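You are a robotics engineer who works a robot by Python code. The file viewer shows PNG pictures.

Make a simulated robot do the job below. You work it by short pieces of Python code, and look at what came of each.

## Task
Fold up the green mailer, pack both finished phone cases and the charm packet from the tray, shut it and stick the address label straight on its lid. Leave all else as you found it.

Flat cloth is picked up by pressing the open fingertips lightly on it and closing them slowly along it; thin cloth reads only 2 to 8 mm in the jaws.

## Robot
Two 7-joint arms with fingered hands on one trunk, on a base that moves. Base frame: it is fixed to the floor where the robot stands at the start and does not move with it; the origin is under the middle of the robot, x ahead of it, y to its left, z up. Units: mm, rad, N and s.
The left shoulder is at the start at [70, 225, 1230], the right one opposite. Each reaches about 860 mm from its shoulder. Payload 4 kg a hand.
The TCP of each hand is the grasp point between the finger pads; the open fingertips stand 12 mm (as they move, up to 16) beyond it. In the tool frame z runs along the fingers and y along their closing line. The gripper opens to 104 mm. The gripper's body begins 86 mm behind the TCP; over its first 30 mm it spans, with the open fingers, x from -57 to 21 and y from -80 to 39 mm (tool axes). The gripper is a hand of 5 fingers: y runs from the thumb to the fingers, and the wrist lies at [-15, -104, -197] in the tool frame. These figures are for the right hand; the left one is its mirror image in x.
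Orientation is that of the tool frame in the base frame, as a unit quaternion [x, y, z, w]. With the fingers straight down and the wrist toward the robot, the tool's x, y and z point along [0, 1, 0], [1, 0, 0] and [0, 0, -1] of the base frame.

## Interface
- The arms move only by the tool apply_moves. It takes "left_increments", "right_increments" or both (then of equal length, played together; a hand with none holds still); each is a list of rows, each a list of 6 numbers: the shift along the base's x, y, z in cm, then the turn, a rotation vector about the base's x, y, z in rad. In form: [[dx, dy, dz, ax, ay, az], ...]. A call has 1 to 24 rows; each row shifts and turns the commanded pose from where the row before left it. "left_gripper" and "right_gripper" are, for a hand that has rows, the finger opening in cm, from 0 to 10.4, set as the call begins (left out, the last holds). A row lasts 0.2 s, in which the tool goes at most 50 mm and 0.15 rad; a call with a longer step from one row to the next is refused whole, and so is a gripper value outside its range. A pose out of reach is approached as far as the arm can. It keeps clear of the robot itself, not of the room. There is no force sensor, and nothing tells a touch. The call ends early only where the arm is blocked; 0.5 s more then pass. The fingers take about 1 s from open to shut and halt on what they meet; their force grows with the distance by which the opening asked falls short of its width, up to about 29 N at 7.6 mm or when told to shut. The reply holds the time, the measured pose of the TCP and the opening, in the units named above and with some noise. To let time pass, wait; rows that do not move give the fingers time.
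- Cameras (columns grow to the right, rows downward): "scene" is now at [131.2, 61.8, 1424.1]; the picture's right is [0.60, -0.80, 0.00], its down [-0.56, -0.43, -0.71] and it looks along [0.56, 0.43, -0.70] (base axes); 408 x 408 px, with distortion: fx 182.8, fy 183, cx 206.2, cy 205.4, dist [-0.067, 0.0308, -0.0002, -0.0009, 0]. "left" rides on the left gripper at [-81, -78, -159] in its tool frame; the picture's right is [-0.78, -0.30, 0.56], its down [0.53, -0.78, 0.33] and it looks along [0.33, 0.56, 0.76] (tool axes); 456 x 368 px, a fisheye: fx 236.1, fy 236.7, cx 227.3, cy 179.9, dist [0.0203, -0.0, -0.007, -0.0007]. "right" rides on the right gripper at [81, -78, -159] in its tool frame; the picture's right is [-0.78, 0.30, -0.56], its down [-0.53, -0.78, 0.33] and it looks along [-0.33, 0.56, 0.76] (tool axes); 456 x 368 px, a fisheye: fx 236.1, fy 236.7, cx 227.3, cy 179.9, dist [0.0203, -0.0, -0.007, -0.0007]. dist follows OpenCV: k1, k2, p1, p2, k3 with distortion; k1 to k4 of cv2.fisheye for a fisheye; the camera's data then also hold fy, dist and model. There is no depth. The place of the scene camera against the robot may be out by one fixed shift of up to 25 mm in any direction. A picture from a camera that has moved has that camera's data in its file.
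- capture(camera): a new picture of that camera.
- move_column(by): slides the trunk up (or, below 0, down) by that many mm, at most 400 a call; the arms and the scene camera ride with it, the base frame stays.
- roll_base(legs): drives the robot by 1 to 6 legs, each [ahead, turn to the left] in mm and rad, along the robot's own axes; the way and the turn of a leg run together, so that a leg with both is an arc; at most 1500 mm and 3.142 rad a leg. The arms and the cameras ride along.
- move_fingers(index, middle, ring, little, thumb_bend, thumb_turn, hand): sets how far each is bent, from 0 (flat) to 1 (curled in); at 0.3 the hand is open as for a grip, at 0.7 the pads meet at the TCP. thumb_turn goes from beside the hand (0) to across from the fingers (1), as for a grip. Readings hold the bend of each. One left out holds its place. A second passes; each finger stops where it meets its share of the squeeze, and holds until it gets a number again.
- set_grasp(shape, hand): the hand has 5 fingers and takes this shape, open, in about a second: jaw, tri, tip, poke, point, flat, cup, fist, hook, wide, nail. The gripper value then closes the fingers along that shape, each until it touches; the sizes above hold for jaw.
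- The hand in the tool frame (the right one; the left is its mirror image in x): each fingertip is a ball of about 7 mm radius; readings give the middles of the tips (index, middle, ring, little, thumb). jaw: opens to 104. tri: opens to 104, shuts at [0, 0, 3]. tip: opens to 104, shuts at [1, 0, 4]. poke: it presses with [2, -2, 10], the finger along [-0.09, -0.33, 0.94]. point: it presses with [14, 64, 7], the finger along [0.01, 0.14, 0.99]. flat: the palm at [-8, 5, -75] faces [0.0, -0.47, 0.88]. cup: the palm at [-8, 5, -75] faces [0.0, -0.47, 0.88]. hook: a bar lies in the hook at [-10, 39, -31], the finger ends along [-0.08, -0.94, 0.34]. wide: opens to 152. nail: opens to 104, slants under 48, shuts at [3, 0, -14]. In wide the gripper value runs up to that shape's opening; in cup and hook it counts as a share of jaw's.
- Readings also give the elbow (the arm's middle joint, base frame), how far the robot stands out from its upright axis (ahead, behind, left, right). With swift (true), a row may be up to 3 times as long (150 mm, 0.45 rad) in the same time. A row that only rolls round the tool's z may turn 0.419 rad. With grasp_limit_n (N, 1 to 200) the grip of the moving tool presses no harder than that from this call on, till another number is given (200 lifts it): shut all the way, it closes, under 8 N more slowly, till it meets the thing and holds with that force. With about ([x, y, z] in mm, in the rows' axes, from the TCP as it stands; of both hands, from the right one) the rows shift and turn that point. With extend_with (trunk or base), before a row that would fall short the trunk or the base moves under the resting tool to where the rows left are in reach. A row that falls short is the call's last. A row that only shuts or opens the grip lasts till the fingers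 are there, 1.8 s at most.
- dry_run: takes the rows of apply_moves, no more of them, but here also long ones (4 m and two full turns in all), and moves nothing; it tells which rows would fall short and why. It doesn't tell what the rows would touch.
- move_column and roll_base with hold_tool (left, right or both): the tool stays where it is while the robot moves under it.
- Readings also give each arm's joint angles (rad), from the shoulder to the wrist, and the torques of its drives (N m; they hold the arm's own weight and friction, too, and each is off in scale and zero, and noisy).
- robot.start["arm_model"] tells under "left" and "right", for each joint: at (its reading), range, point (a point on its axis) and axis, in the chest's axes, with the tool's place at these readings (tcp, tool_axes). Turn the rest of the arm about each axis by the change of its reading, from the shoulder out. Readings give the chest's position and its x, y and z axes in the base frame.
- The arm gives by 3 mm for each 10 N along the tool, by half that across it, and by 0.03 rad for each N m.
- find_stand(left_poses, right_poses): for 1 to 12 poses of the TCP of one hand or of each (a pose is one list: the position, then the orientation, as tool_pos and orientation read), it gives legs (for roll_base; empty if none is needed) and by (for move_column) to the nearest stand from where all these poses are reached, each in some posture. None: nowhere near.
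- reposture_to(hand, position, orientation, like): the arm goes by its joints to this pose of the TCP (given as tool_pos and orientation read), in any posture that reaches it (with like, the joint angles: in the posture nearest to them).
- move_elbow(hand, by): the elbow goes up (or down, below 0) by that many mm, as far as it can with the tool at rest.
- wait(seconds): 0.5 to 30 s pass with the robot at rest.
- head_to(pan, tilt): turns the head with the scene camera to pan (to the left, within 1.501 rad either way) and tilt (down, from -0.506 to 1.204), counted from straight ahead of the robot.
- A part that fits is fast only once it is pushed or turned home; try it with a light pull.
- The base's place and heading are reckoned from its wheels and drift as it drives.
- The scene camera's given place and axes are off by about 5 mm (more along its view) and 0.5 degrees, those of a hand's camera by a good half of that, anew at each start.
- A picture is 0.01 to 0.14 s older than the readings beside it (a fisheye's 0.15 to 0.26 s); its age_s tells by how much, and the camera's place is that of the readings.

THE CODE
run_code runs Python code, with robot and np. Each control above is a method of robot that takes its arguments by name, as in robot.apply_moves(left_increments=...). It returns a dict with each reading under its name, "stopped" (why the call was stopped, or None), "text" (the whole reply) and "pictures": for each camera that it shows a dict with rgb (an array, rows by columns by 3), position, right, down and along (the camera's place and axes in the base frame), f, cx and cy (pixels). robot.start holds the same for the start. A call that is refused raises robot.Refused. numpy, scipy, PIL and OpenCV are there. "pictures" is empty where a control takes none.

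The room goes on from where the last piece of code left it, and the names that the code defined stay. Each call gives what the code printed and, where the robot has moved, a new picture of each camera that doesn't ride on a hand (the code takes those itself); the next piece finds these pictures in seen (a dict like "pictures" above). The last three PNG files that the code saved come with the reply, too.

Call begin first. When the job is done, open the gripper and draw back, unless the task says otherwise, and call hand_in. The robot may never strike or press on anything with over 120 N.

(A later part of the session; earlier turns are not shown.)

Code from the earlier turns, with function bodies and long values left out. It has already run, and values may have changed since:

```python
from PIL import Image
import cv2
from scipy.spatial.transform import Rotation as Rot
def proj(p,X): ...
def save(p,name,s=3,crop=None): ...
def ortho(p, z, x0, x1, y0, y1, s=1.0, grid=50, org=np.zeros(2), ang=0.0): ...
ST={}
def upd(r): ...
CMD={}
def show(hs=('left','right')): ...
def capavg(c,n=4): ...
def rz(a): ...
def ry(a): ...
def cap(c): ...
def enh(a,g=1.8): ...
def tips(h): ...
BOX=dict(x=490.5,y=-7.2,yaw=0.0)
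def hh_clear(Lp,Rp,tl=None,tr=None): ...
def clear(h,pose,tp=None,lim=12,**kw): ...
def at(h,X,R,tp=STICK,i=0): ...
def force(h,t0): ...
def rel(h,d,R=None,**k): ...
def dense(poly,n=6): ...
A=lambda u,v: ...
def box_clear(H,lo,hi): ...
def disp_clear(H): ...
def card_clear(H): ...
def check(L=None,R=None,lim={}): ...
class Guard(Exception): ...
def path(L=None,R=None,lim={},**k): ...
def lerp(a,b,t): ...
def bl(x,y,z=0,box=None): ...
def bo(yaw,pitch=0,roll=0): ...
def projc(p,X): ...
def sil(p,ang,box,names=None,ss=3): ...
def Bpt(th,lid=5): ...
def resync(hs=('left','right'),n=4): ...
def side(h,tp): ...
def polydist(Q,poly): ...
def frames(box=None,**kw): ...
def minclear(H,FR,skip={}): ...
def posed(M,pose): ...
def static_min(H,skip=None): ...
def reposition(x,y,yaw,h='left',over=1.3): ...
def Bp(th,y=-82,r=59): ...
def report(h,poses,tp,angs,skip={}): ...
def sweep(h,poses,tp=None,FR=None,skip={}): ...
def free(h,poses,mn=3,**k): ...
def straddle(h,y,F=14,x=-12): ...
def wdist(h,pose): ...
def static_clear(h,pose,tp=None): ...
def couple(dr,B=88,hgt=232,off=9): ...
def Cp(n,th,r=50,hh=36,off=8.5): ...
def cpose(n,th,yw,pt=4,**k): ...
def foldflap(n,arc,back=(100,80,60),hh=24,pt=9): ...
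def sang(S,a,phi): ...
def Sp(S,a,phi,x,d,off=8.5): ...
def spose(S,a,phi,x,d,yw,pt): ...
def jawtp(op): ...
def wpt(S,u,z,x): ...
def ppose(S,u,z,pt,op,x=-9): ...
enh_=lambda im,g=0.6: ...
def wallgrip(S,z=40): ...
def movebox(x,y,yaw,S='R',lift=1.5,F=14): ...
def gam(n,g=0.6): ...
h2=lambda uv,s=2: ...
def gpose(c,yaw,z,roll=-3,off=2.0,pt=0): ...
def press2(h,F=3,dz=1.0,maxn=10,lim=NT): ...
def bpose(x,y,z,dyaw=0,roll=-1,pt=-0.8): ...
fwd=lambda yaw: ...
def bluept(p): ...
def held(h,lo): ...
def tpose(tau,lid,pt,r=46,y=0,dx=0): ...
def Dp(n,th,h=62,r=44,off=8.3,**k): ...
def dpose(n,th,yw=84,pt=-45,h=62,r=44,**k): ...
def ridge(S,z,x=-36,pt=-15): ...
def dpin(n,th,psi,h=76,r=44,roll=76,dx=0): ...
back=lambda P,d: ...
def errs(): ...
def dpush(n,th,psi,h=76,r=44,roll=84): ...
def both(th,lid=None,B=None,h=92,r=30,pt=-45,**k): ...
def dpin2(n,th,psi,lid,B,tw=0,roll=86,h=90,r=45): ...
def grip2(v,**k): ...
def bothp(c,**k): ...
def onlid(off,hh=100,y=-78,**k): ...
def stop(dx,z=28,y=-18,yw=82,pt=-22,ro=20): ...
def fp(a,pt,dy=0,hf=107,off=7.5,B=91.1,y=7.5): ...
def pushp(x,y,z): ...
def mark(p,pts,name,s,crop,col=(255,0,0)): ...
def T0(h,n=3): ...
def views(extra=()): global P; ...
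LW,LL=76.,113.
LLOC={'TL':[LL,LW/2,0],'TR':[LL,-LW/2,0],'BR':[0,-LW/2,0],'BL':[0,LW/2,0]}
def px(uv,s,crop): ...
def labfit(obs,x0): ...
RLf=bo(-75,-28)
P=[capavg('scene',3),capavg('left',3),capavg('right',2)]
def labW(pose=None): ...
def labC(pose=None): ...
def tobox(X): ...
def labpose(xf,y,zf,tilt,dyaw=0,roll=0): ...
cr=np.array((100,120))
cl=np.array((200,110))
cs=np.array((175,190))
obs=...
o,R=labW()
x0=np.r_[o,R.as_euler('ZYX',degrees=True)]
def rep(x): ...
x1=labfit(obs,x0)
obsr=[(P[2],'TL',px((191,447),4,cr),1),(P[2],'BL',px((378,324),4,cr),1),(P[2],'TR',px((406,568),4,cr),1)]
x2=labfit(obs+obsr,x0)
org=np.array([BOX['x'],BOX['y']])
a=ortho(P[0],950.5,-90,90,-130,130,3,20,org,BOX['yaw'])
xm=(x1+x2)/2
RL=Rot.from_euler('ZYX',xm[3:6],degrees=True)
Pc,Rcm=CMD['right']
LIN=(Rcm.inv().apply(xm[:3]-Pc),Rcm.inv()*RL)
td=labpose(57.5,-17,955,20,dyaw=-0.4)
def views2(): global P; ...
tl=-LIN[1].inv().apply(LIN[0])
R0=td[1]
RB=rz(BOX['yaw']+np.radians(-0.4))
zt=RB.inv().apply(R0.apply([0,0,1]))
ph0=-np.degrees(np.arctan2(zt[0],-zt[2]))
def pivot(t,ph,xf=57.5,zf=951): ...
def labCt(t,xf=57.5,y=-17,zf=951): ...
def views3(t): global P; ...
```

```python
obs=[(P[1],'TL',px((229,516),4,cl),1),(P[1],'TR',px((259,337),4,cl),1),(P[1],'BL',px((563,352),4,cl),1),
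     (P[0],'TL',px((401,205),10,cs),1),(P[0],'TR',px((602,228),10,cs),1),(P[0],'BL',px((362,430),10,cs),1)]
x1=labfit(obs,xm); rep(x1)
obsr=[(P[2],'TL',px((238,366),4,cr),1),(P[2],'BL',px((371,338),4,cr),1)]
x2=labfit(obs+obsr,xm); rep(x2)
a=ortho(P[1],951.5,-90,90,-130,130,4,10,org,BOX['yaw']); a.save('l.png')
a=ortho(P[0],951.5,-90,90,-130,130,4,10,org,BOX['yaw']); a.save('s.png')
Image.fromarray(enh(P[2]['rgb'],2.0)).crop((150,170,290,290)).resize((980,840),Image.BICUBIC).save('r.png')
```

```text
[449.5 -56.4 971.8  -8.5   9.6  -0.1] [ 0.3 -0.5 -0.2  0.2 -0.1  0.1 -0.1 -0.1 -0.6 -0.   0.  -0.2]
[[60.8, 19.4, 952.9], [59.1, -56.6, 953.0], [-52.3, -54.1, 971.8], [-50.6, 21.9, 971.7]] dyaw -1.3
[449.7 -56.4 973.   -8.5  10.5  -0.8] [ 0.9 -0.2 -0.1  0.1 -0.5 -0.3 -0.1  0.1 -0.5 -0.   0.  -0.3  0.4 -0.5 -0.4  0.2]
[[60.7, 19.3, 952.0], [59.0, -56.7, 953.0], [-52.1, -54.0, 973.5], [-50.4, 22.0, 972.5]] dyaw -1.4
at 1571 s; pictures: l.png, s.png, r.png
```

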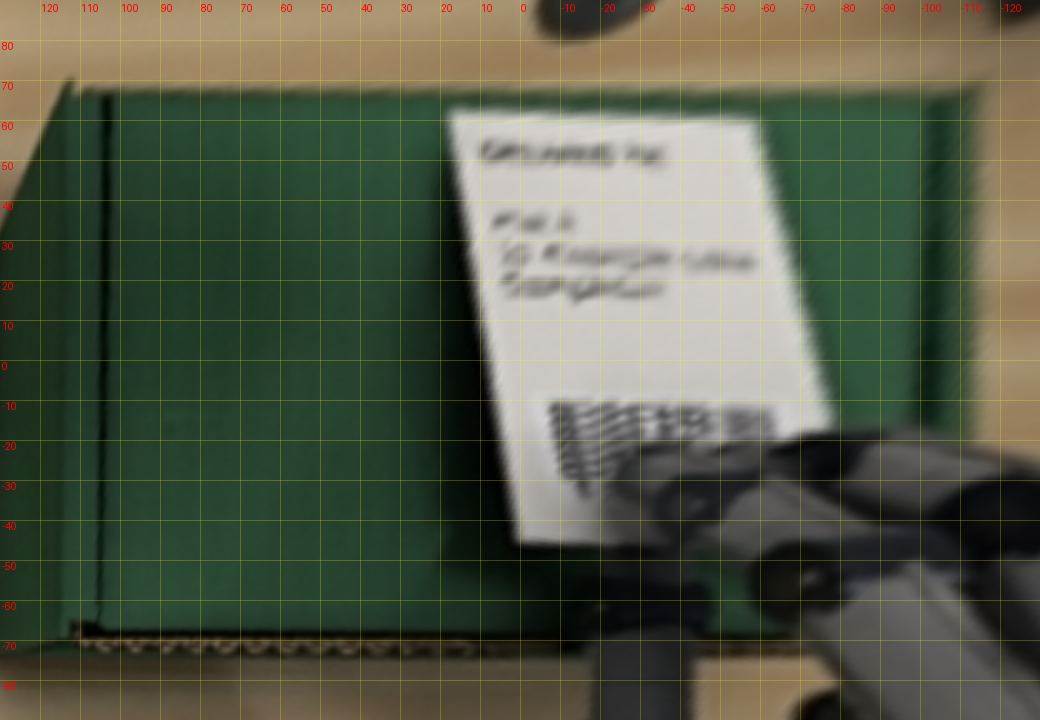

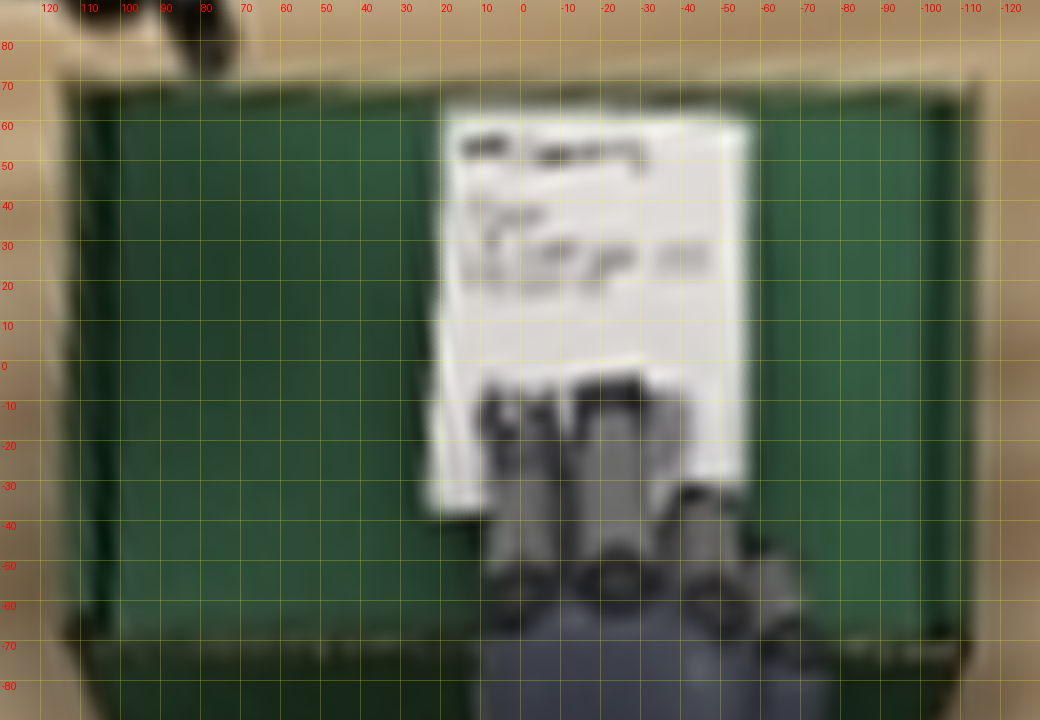

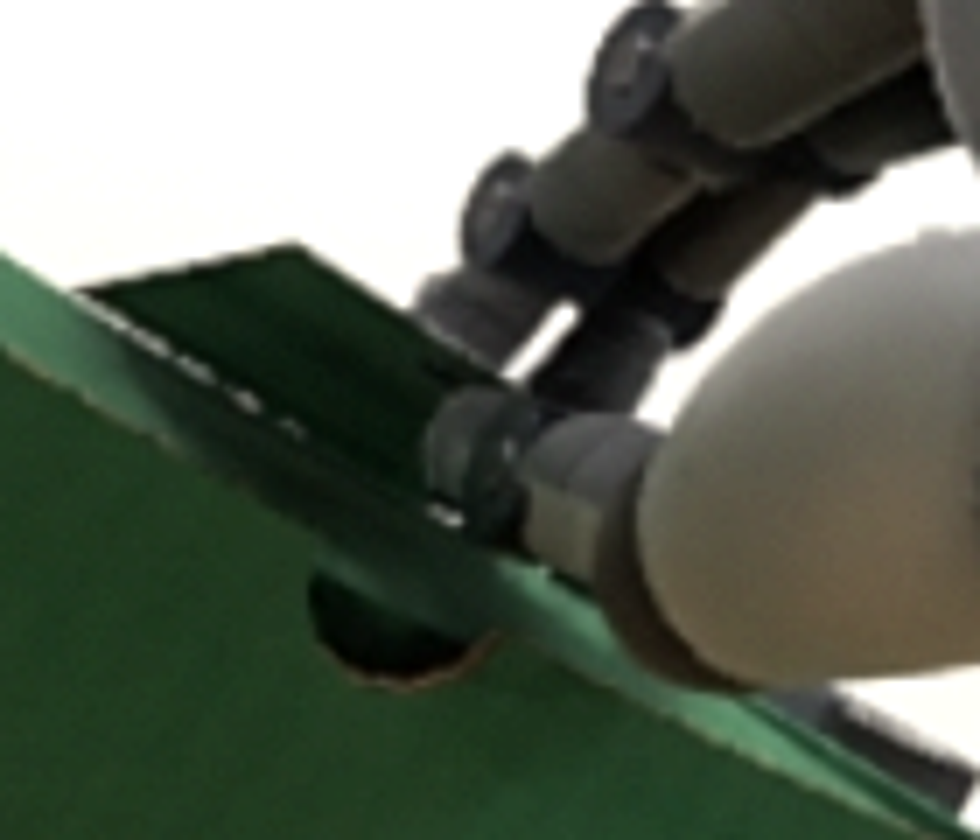

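```python
Pc,Rc_=CMD['right']; F=bl(60,-18.6,0); F[2]=952.5
dR=rz(np.radians(0.9))
cor=(F+dR.apply(Pc-F)+RB.apply([-2.8,0,-0.8]),dR*Rc_)
path(R=[cor],step=1.5,astep=0.01)
print(ST['right_bend'],ST['left_bend'],np.array(ST['left_fingertips']).round(1))
resync(('left',),3)
TL_=side('left',np.array(ST['left_fingertips']))
def lp(x,y,z,R=RLf):
    X=bl(x,y,0); X[2]=z+7; return at('left',X,R,TL_,4)
a1=lp(43,10,990); a2=lp(43,-18,966)
print(check(L=[a1,a2]),hh_clear(a2,CMD['right']),clear('left',a2,lim=20))
path(L=[a1,a2],step=12)
upd(robot.wait(seconds=0.6)); show(); print(tobox(tips('left')).round(1))
views3(10)
```

```text
[0.7, 0.71, 1.0, 1.0, 0.69, 1.0] [0.71, 0.73, 1.0, 1.0, 0.76, 1.0] [[ -9.    2.    2.9]
 [  9.9  -0.4   1. ]
 [ 24.7  -4.3 -64.8]
 [ 37.2  -4.7 -70.5]
 [ -1.1   3.   -0.5]]
resync left [ 2.4 -1.3  0.1]
{} 61.33828952186694 {'B': (17.3, 24), 'lid': (12.4, 9)}
left pos [543.4 -66.2 971.9] err [-0.3  1.4  0.7] rerr [-0.001 -0.001 -0.002] open 0.0 q [1.312, 0.386, -1.969, 1.286, 0.014, 0.421, 1.223] elb [ 371.  327. 1256.]
right pos [455.6 -57.8 970.8] err [0.8 0.1 0.2] rerr [-0.006 -0.001  0.004] open 1.0 q [0.433, 0.389, -1.621, 1.653, -1.363, -1.672, 1.836] elb [ 202. -336. 1063.]
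[[  35.   -19.3  970.3]
 [  52.6  -11.7  970.8]
 [  58.3   25.3 1027.1]
 [  69.6   31.4 1031.9]
 [  42.5  -16.6  973.8]]
at 1583 s; pictures: scene, r.png, l.png, s.png
```

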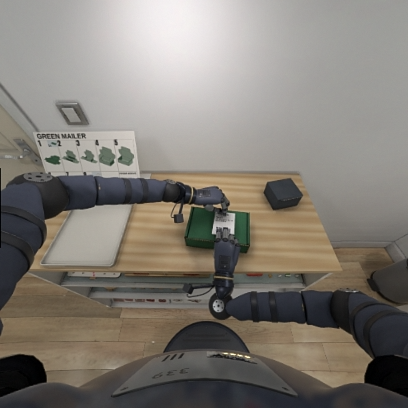

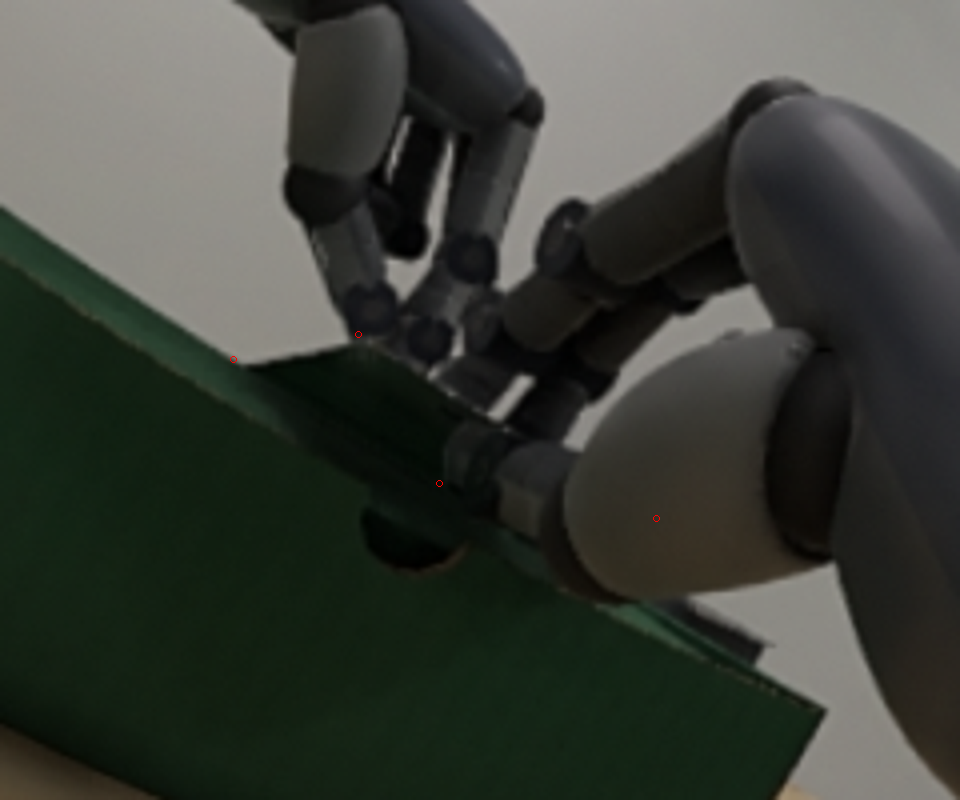

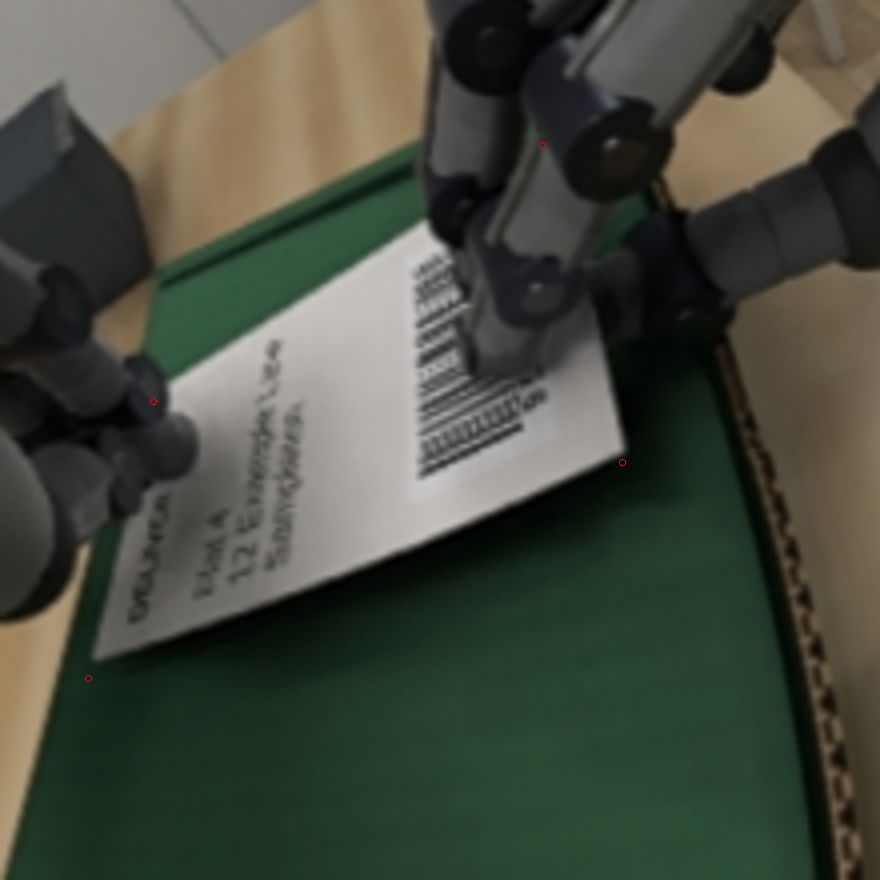

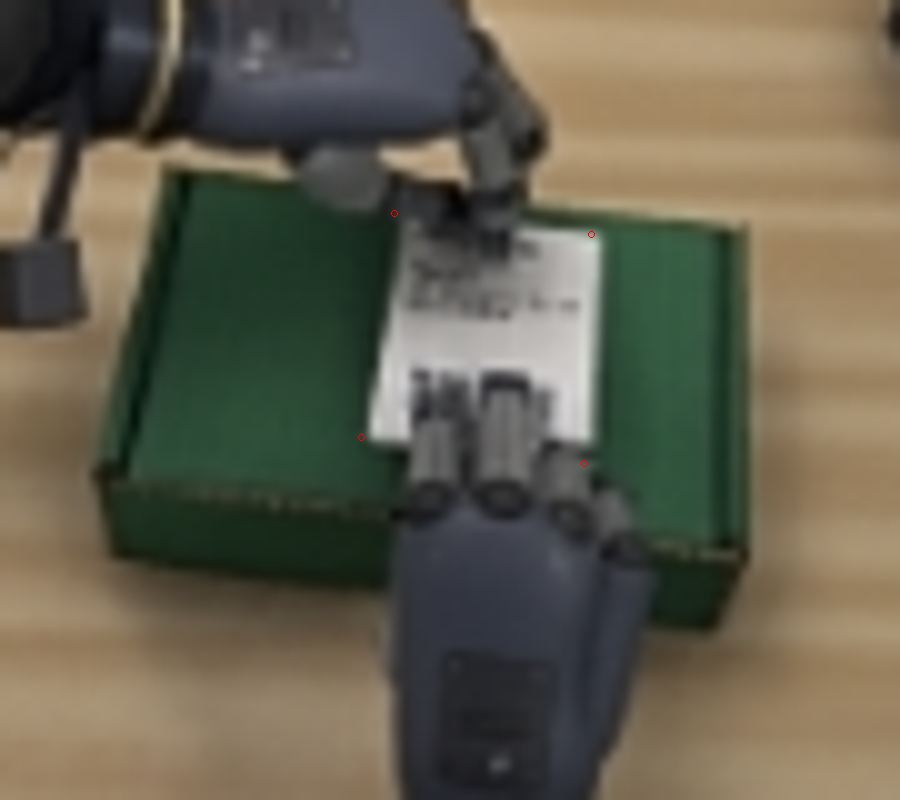

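```python
obs=[(P[1],'TL',px((92,663),4,cl),1),(P[1],'BL',px((628,451),4,cl),1),
     (P[0],'TR',px((601,235),10,cs),1),(P[0],'BL',px((370,442),10,cs),1),(P[2],'TL',px((243,367),4,cr),.7),(P[2],'BL',px((357,342),4,cr),.7)]
x1=labfit(obs,xm); rep(x1)
a=ortho(P[1],952,-90,90,-130,130,4,10,org,BOX['yaw']); a.save('l.png')
```

```text
[445.7 -57.6 971.   -8.4   9.5  -1.4] [ 0.3 -0.  -0.1  0.7 -0.1 -0.  -0.4 -0.1  0.2 -0.5  1.4  0.1]
[[57.0, 17.8, 951.4], [55.7, -58.2, 953.3], [-55.7, -55.7, 971.9], [-54.4, 20.2, 970.0]] dyaw -1.3
at 1583 s; pictures: l.png
```

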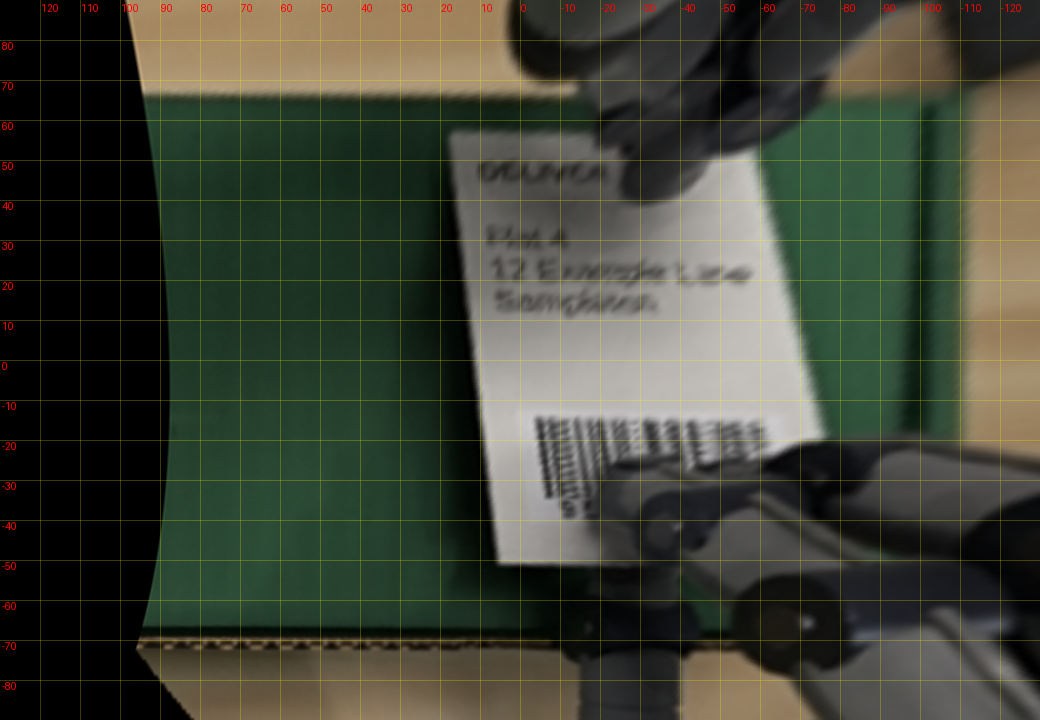

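```python
rel('left',RB.apply([8,0,-3]),step=4)
tl0=T0('left',3)
for i in range(16):
    rel('left',[0,0,-0.7]); upd(robot.apply_moves(left_increments=[[0]*6])); f=force('left',tl0)
    print(round(CMD['left'][0][2],1),tobox(tips('left'))[[0,1]].round(1).tolist(),f.round(1))
    if f[2]>1.5: break
views3(10)
```

```text
967.5 [[43.1, -19.0, 965.3], [60.6, -11.4, 965.8]] [0.  0.7 0.1]
966.8 [[43.1, -18.9, 965.4], [60.6, -11.3, 965.9]] [-0.1  0.4  0. ]
966.1 [[42.8, -20.6, 964.6], [60.4, -13.0, 965.1]] [0.1 0.2 0.3]
965.4 [[43.0, -20.9, 965.8], [60.6, -13.3, 966.3]] [ 0.   0.  -0.1]
964.7 [[41.6, -20.8, 963.3], [59.2, -13.1, 963.8]] [0.2 0.5 0.3]
964.0 [[41.6, -20.8, 963.3], [59.2, -13.1, 963.8]] [ 0.2 -0.1 -0.1]
963.3 [[42.8, -19.5, 960.2], [58.7, -12.2, 961.4]] [-0.3  0.8  0.2]
962.6 [[41.6, -19.8, 960.4], [58.8, -10.8, 960.3]] [ 0.1 -0.4  1.3]
961.9 [[41.7, -19.6, 960.4], [58.9, -10.6, 960.3]] [-0.   0.3  3. ]
at 1604 s; pictures: scene, r.png, l.png, s.png
```

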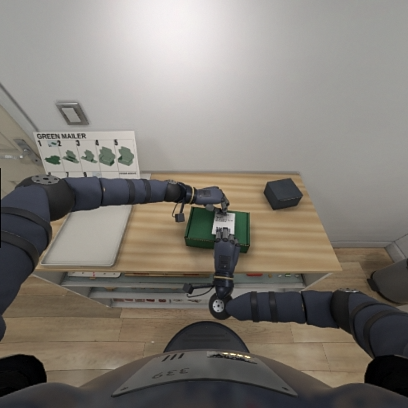

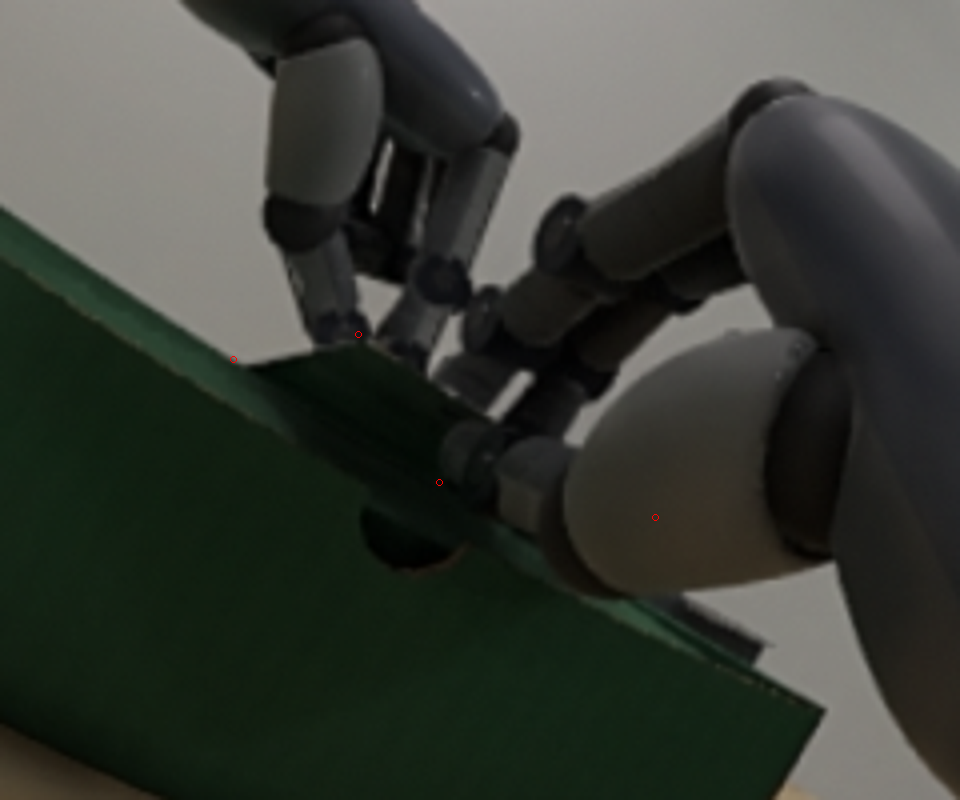

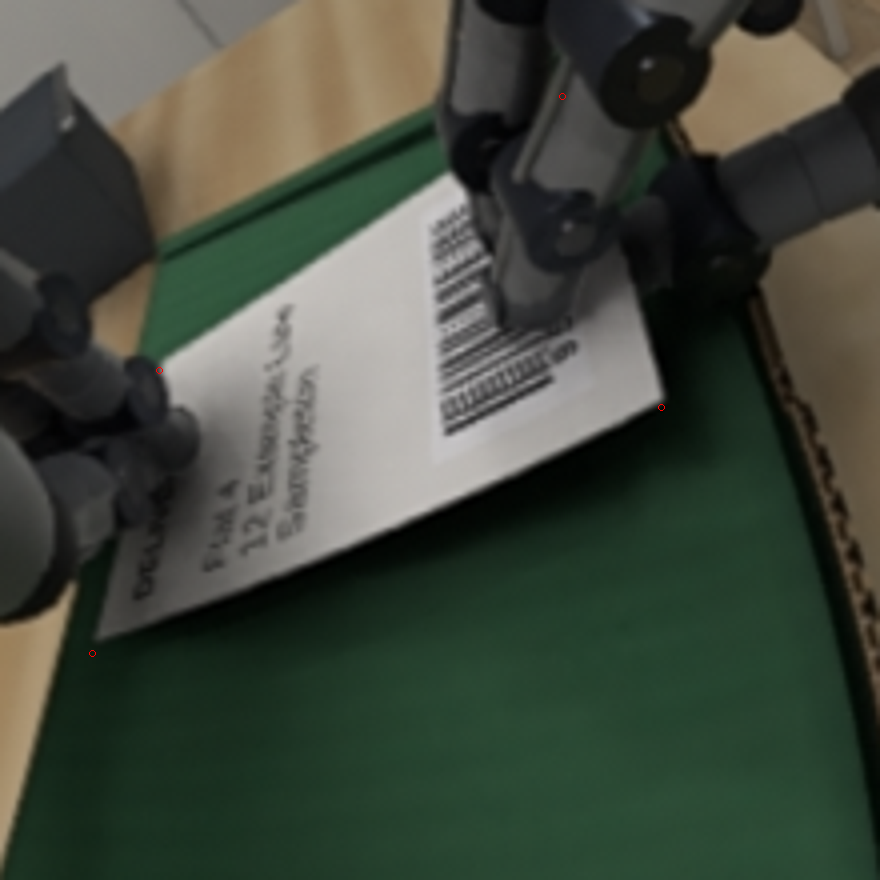

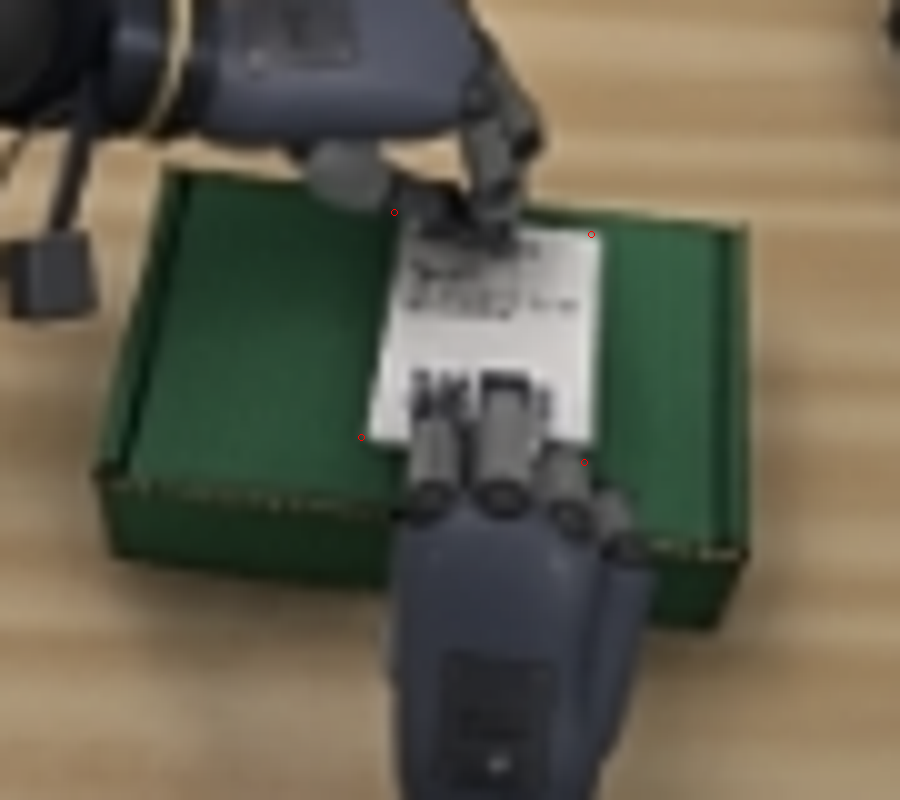

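```python
upd(robot.move_fingers(index=0.58,middle=0.58,hand='right'))
upd(robot.wait(seconds=0.5))
print(ST['right_bend'],tobox(tips('right')).round(1).tolist(),force('left',tl0).round(1))
pa=cap('left'); save(pa,'a.png',3,(200,110,420,330))
path(R=[(CMD['right'][0]+RB.apply([-8,0,0]),None)],step=2)
upd(robot.wait(seconds=0.5)); print(force('left',tl0).round(1))
views3(10)
```

```text
[0.62, 0.62, 1.0, 1.0, 0.68, 1.0] [[-36.9, -6.4, 985.2], [-36.3, -23.8, 986.2], [-107.4, -41.2, 992.8], [-111.5, -52.2, 993.7], [-46.2, -17.3, 962.0]] [-0.4  0.7  3.1]
[-0.2  0.4  2.9]
at 1609 s; pictures: scene, r.png, l.png, s.png
```

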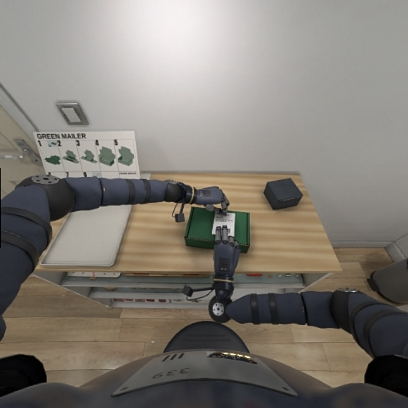

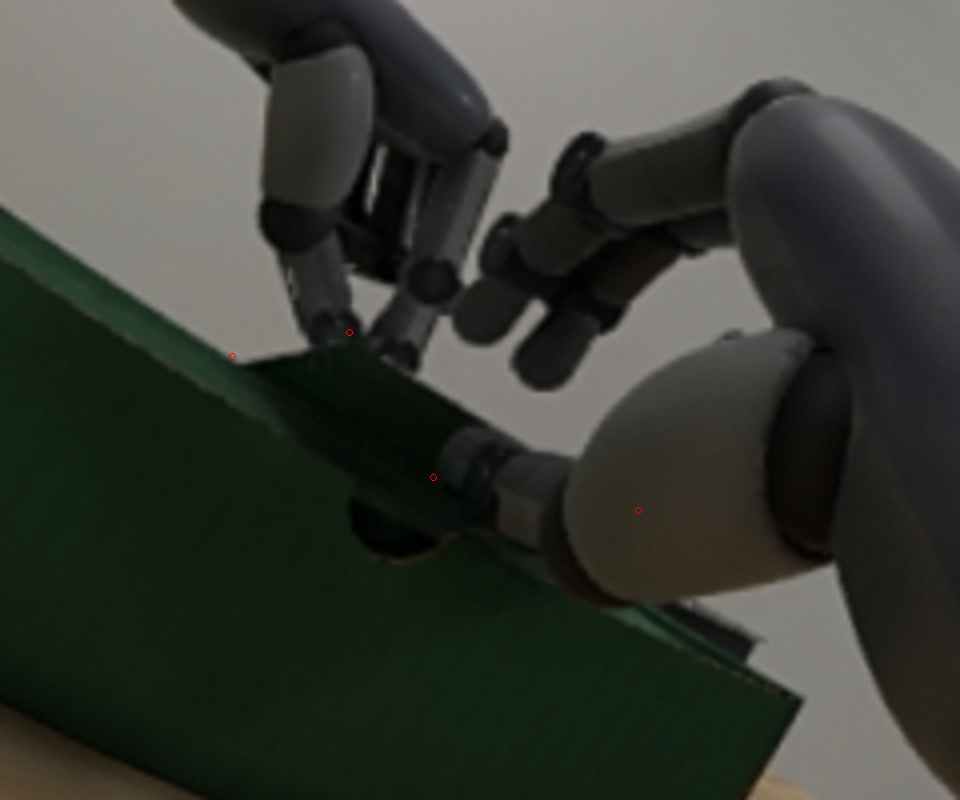

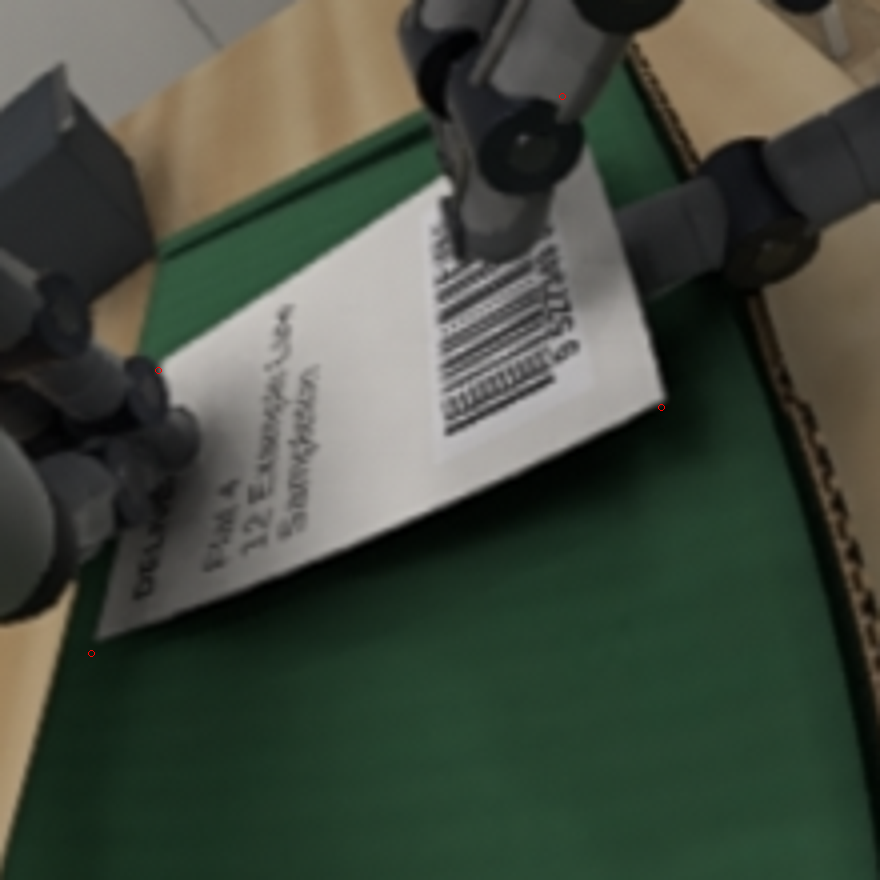

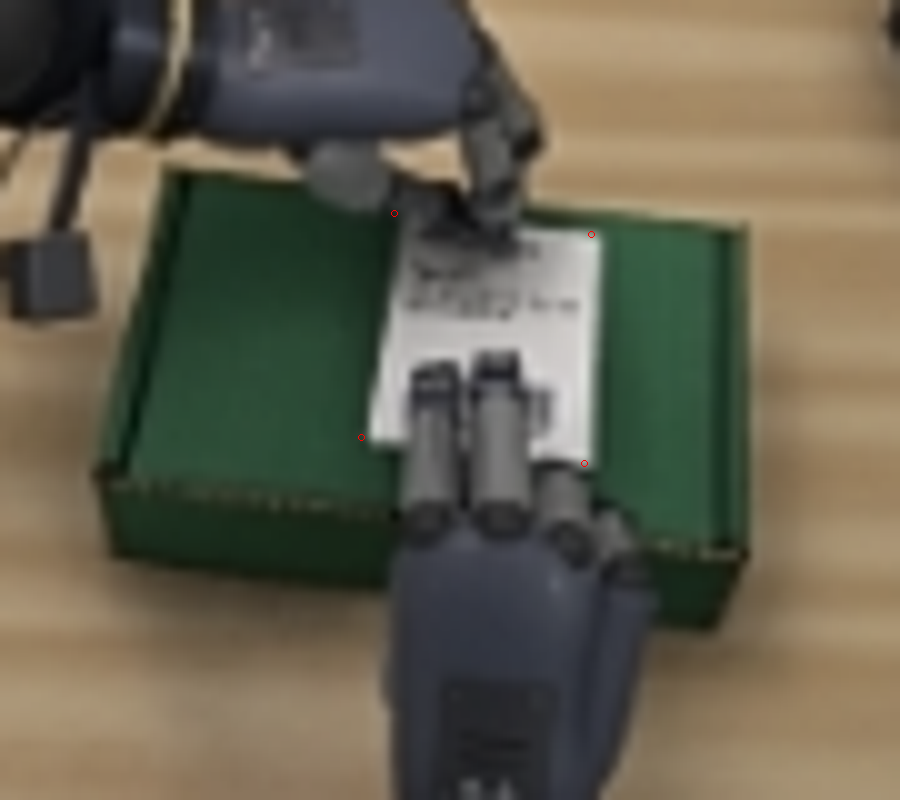

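```python
path(R=[(CMD['right'][0]+RB.apply([-14,0,0.5]),None)],step=1.0)
upd(robot.wait(seconds=0.7)); print(force('left',tl0).round(1),tobox(tips('right')).round(1).tolist())
views3(-1)
```

```text
[ 0.   0.3 -0.2] [[-54.3, -11.0, 991.6], [-54.4, -28.8, 991.5], [-129.5, -41.8, 993.1], [-133.6, -52.8, 994.0], [-67.8, -16.8, 964.0]]
at 1613 s; pictures: scene, r.png, l.png, s.png
```

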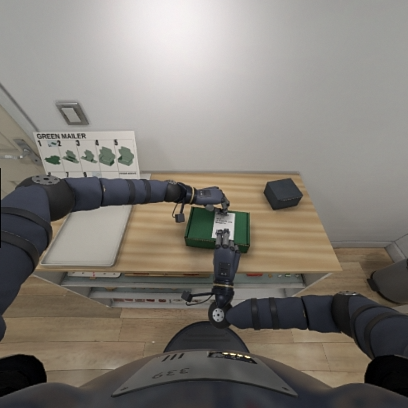

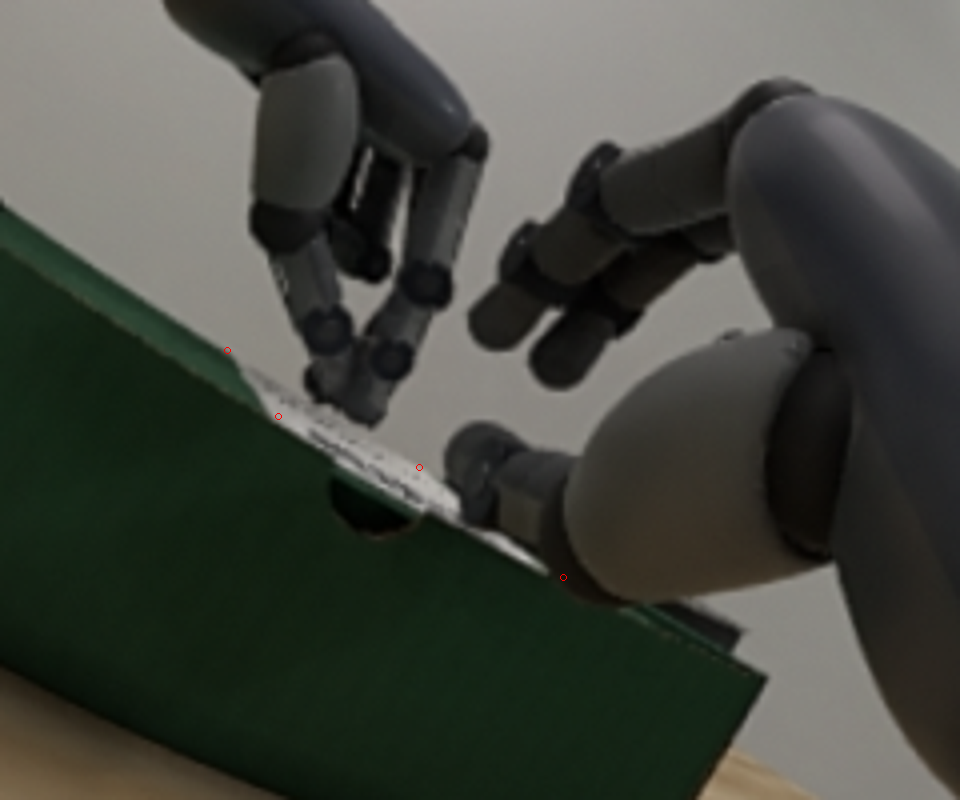

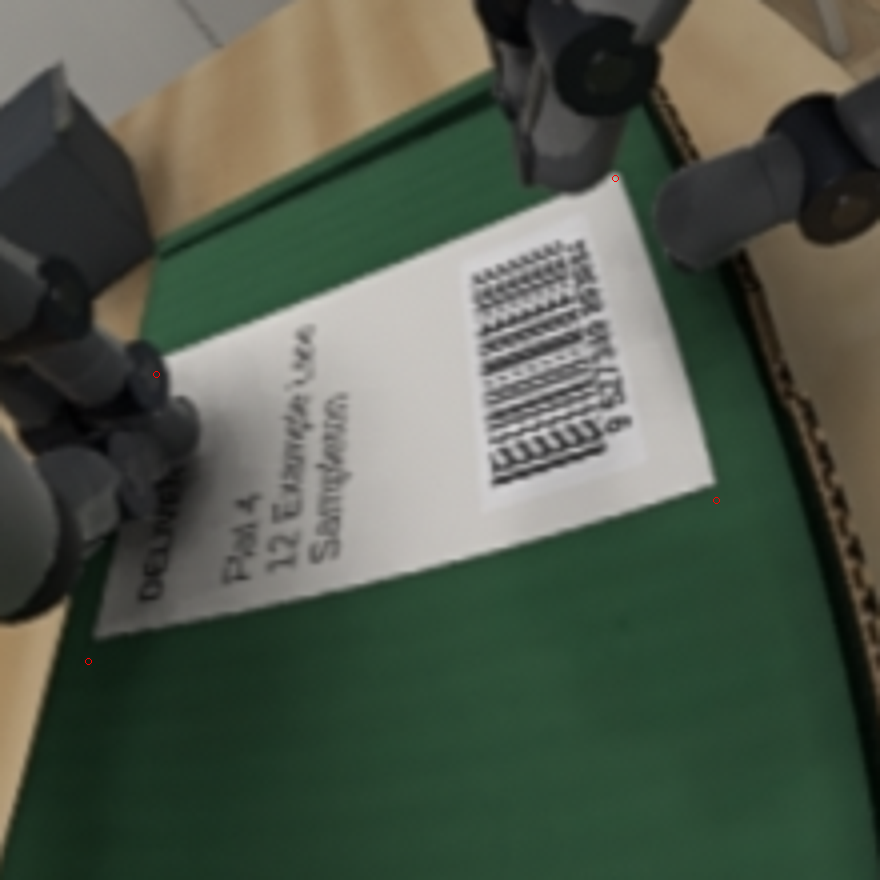

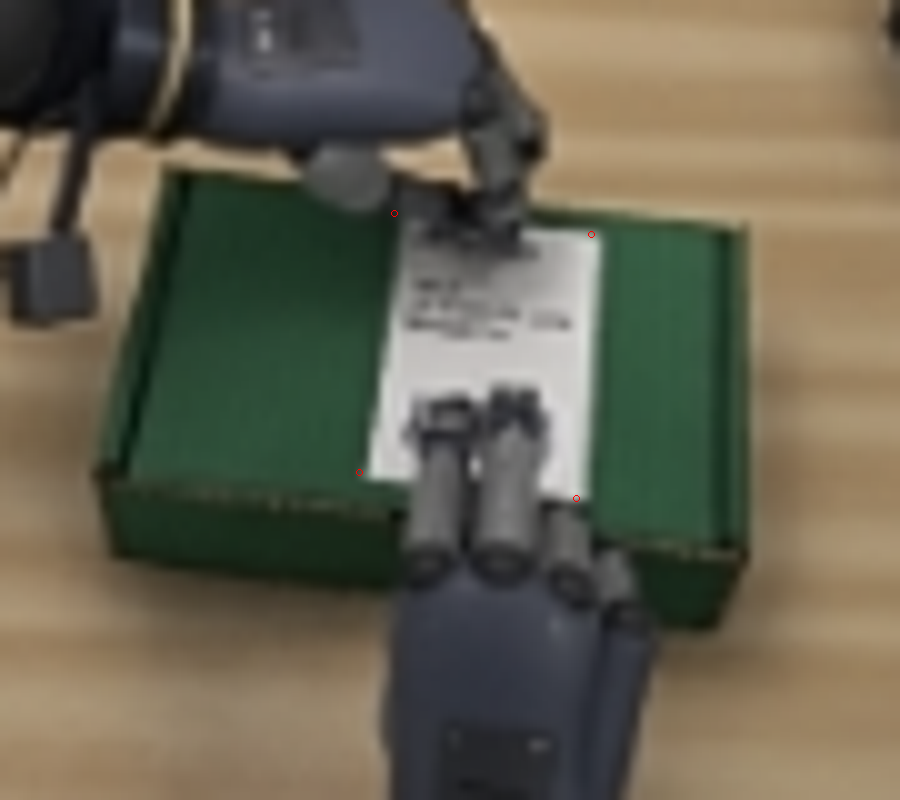

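```python
path(R=[(CMD['right'][0]+RB.apply([-25,0,8]),None),(CMD['right'][0]+RB.apply([-50,-30,45]),None)],step=12)
rel('left',[0,0,12],step=4)
path(L=[(bl(45,30,125),RLf)],step=15)
upd(robot.wait(seconds=0.7))
P=[capavg('scene',4),capavg('left',4),capavg('right',3)]
def lidortho(p,s=4,grid=10):
    # rectify on the (slightly sloping) lid plane, box frame
    x0,x1,y0,y1=-90,90,-130,130
    H=int((x1-x0)*s);W=int((y1-y0)*s); xs=x1-(np.arange(H)+.5)/s; ys=y1-(np.arange(W)+.5)/s
    Y,X=np.meshgrid(ys,xs); Z=949.8+X*0.022
    Q=rz(BOX['yaw']).apply(np.stack([X,Y,Z],-1).reshape(-1,3))+[BOX['x'],BOX['y'],0]
    uv=proj(p,Q).reshape(H,W,2).astype(np.float32)
    return cv2.remap(np.ascontiguousarray(p['rgb']),uv[...,0],uv[...,1],cv2.INTER_CUBIC)
O=[lidortho(p) for p in P]
for o,n in zip(O,'slr'): Image.fromarray(o).save(n+'.png')
```

```text
at 1618 s; pictures: scene, s.png, l.png, r.png
```

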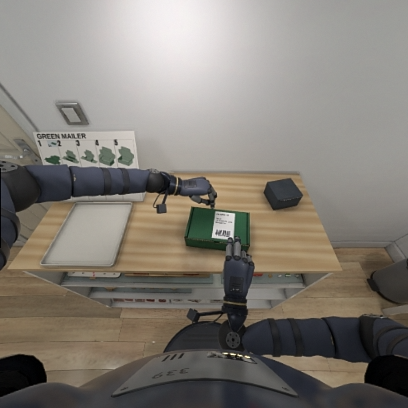

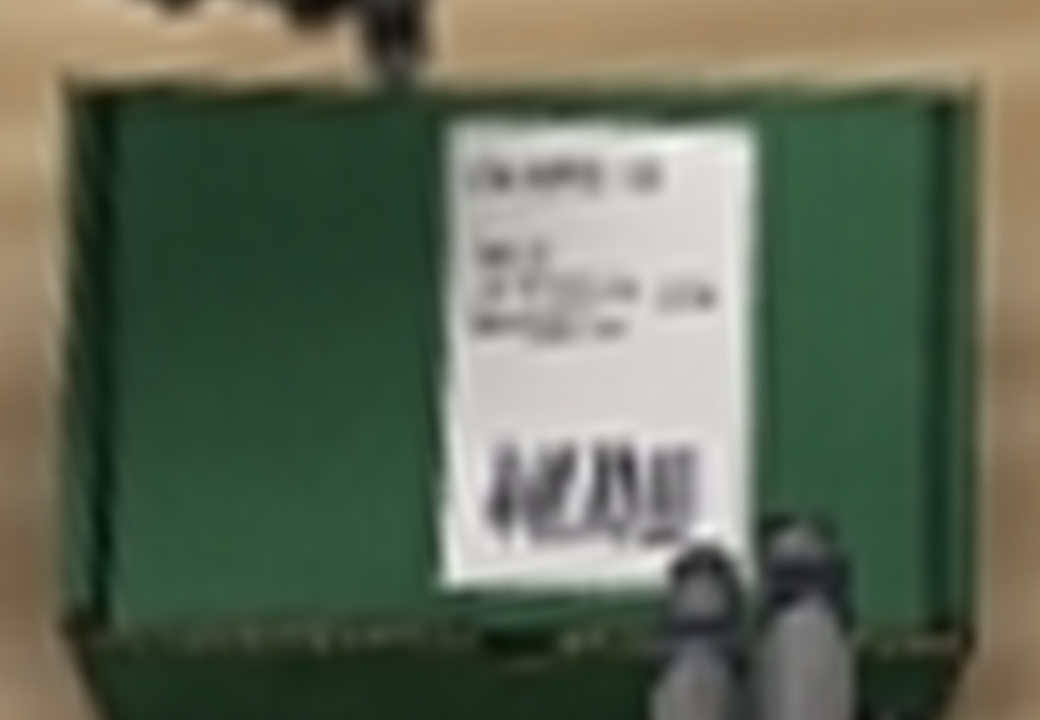

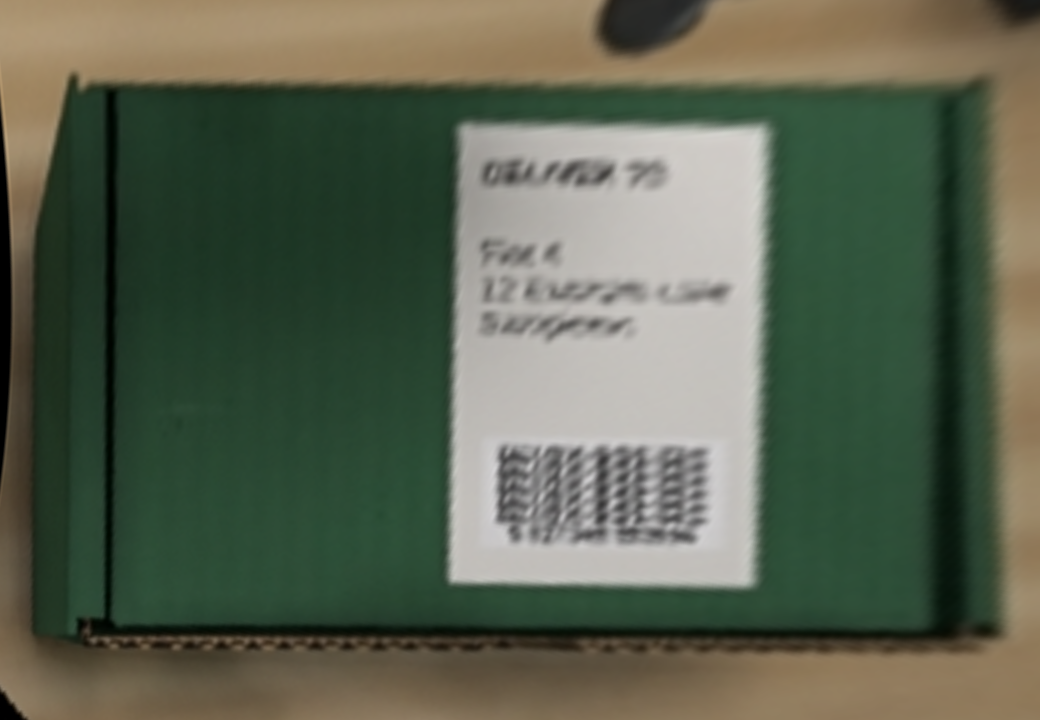

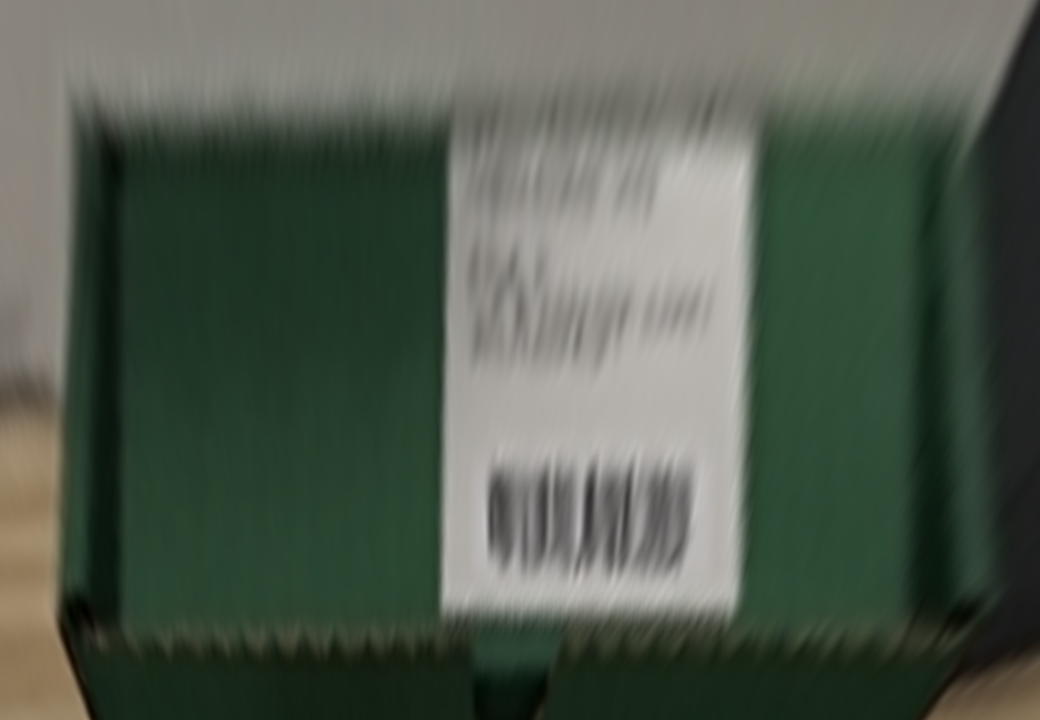

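```python
TL_=side('left',np.array(ST['left_fingertips'])); print(TL_.round(1))
def lp2(x,y,h,R=RLf):
    X=bl(x,y,0); X[2]=949.8+0.022*x+7+h; m=(TL_[0]+TL_[1])/2*[-1,1,1]
    return (X-R.apply(m),R)
def pressat(x,y,F=7,hold=1.5,h0=3.0,maxd=11):
    path(L=[lp2(x,y,12)],step=20); path(L=[lp2(x,y,h0)],step=5)
    t=T0('left',2); d=0; log=[]
    while d<maxd:
        rel('left',[0,0,-1.0]); d+=1; f=force('left',t); log.append(round(float(f[2]),1))
        if f[2]>F: break
    upd(robot.wait(seconds=hold)); f=force('left',t)
    print((x,y),'depth',d-h0,log,'held',f.round(1),tobox(tips('left'))[[0,1]].round(1).tolist())
    return t
t=pressat(0,-21)
P=[capavg('left',2),capavg('right',2)]
save(P[0],'l.png',3,(150,80,456,368)); save(P[1],'r.png',3,(50,100,350,330))
path(L=[lp2(0,-21,12)],step=4)
```

```text
[[  7.4  -0.2   2.8]
 [ -9.7  -5.9  -1.8]
 [-25.2  -3.3 -64.8]
 [-37.   -5.  -69.7]
 [ -0.    7.2  -2.2]]
(0, -21) depth 4.0 [0.9, 1.1, 0.8, 2.1, 4.5, 6.8, 8.3] held [0.1 1.1 7.6] [[-8.8, -25.5, 955.2], [6.0, -14.3, 956.6]]
at 1626 s; pictures: scene, l.png, r.png
```

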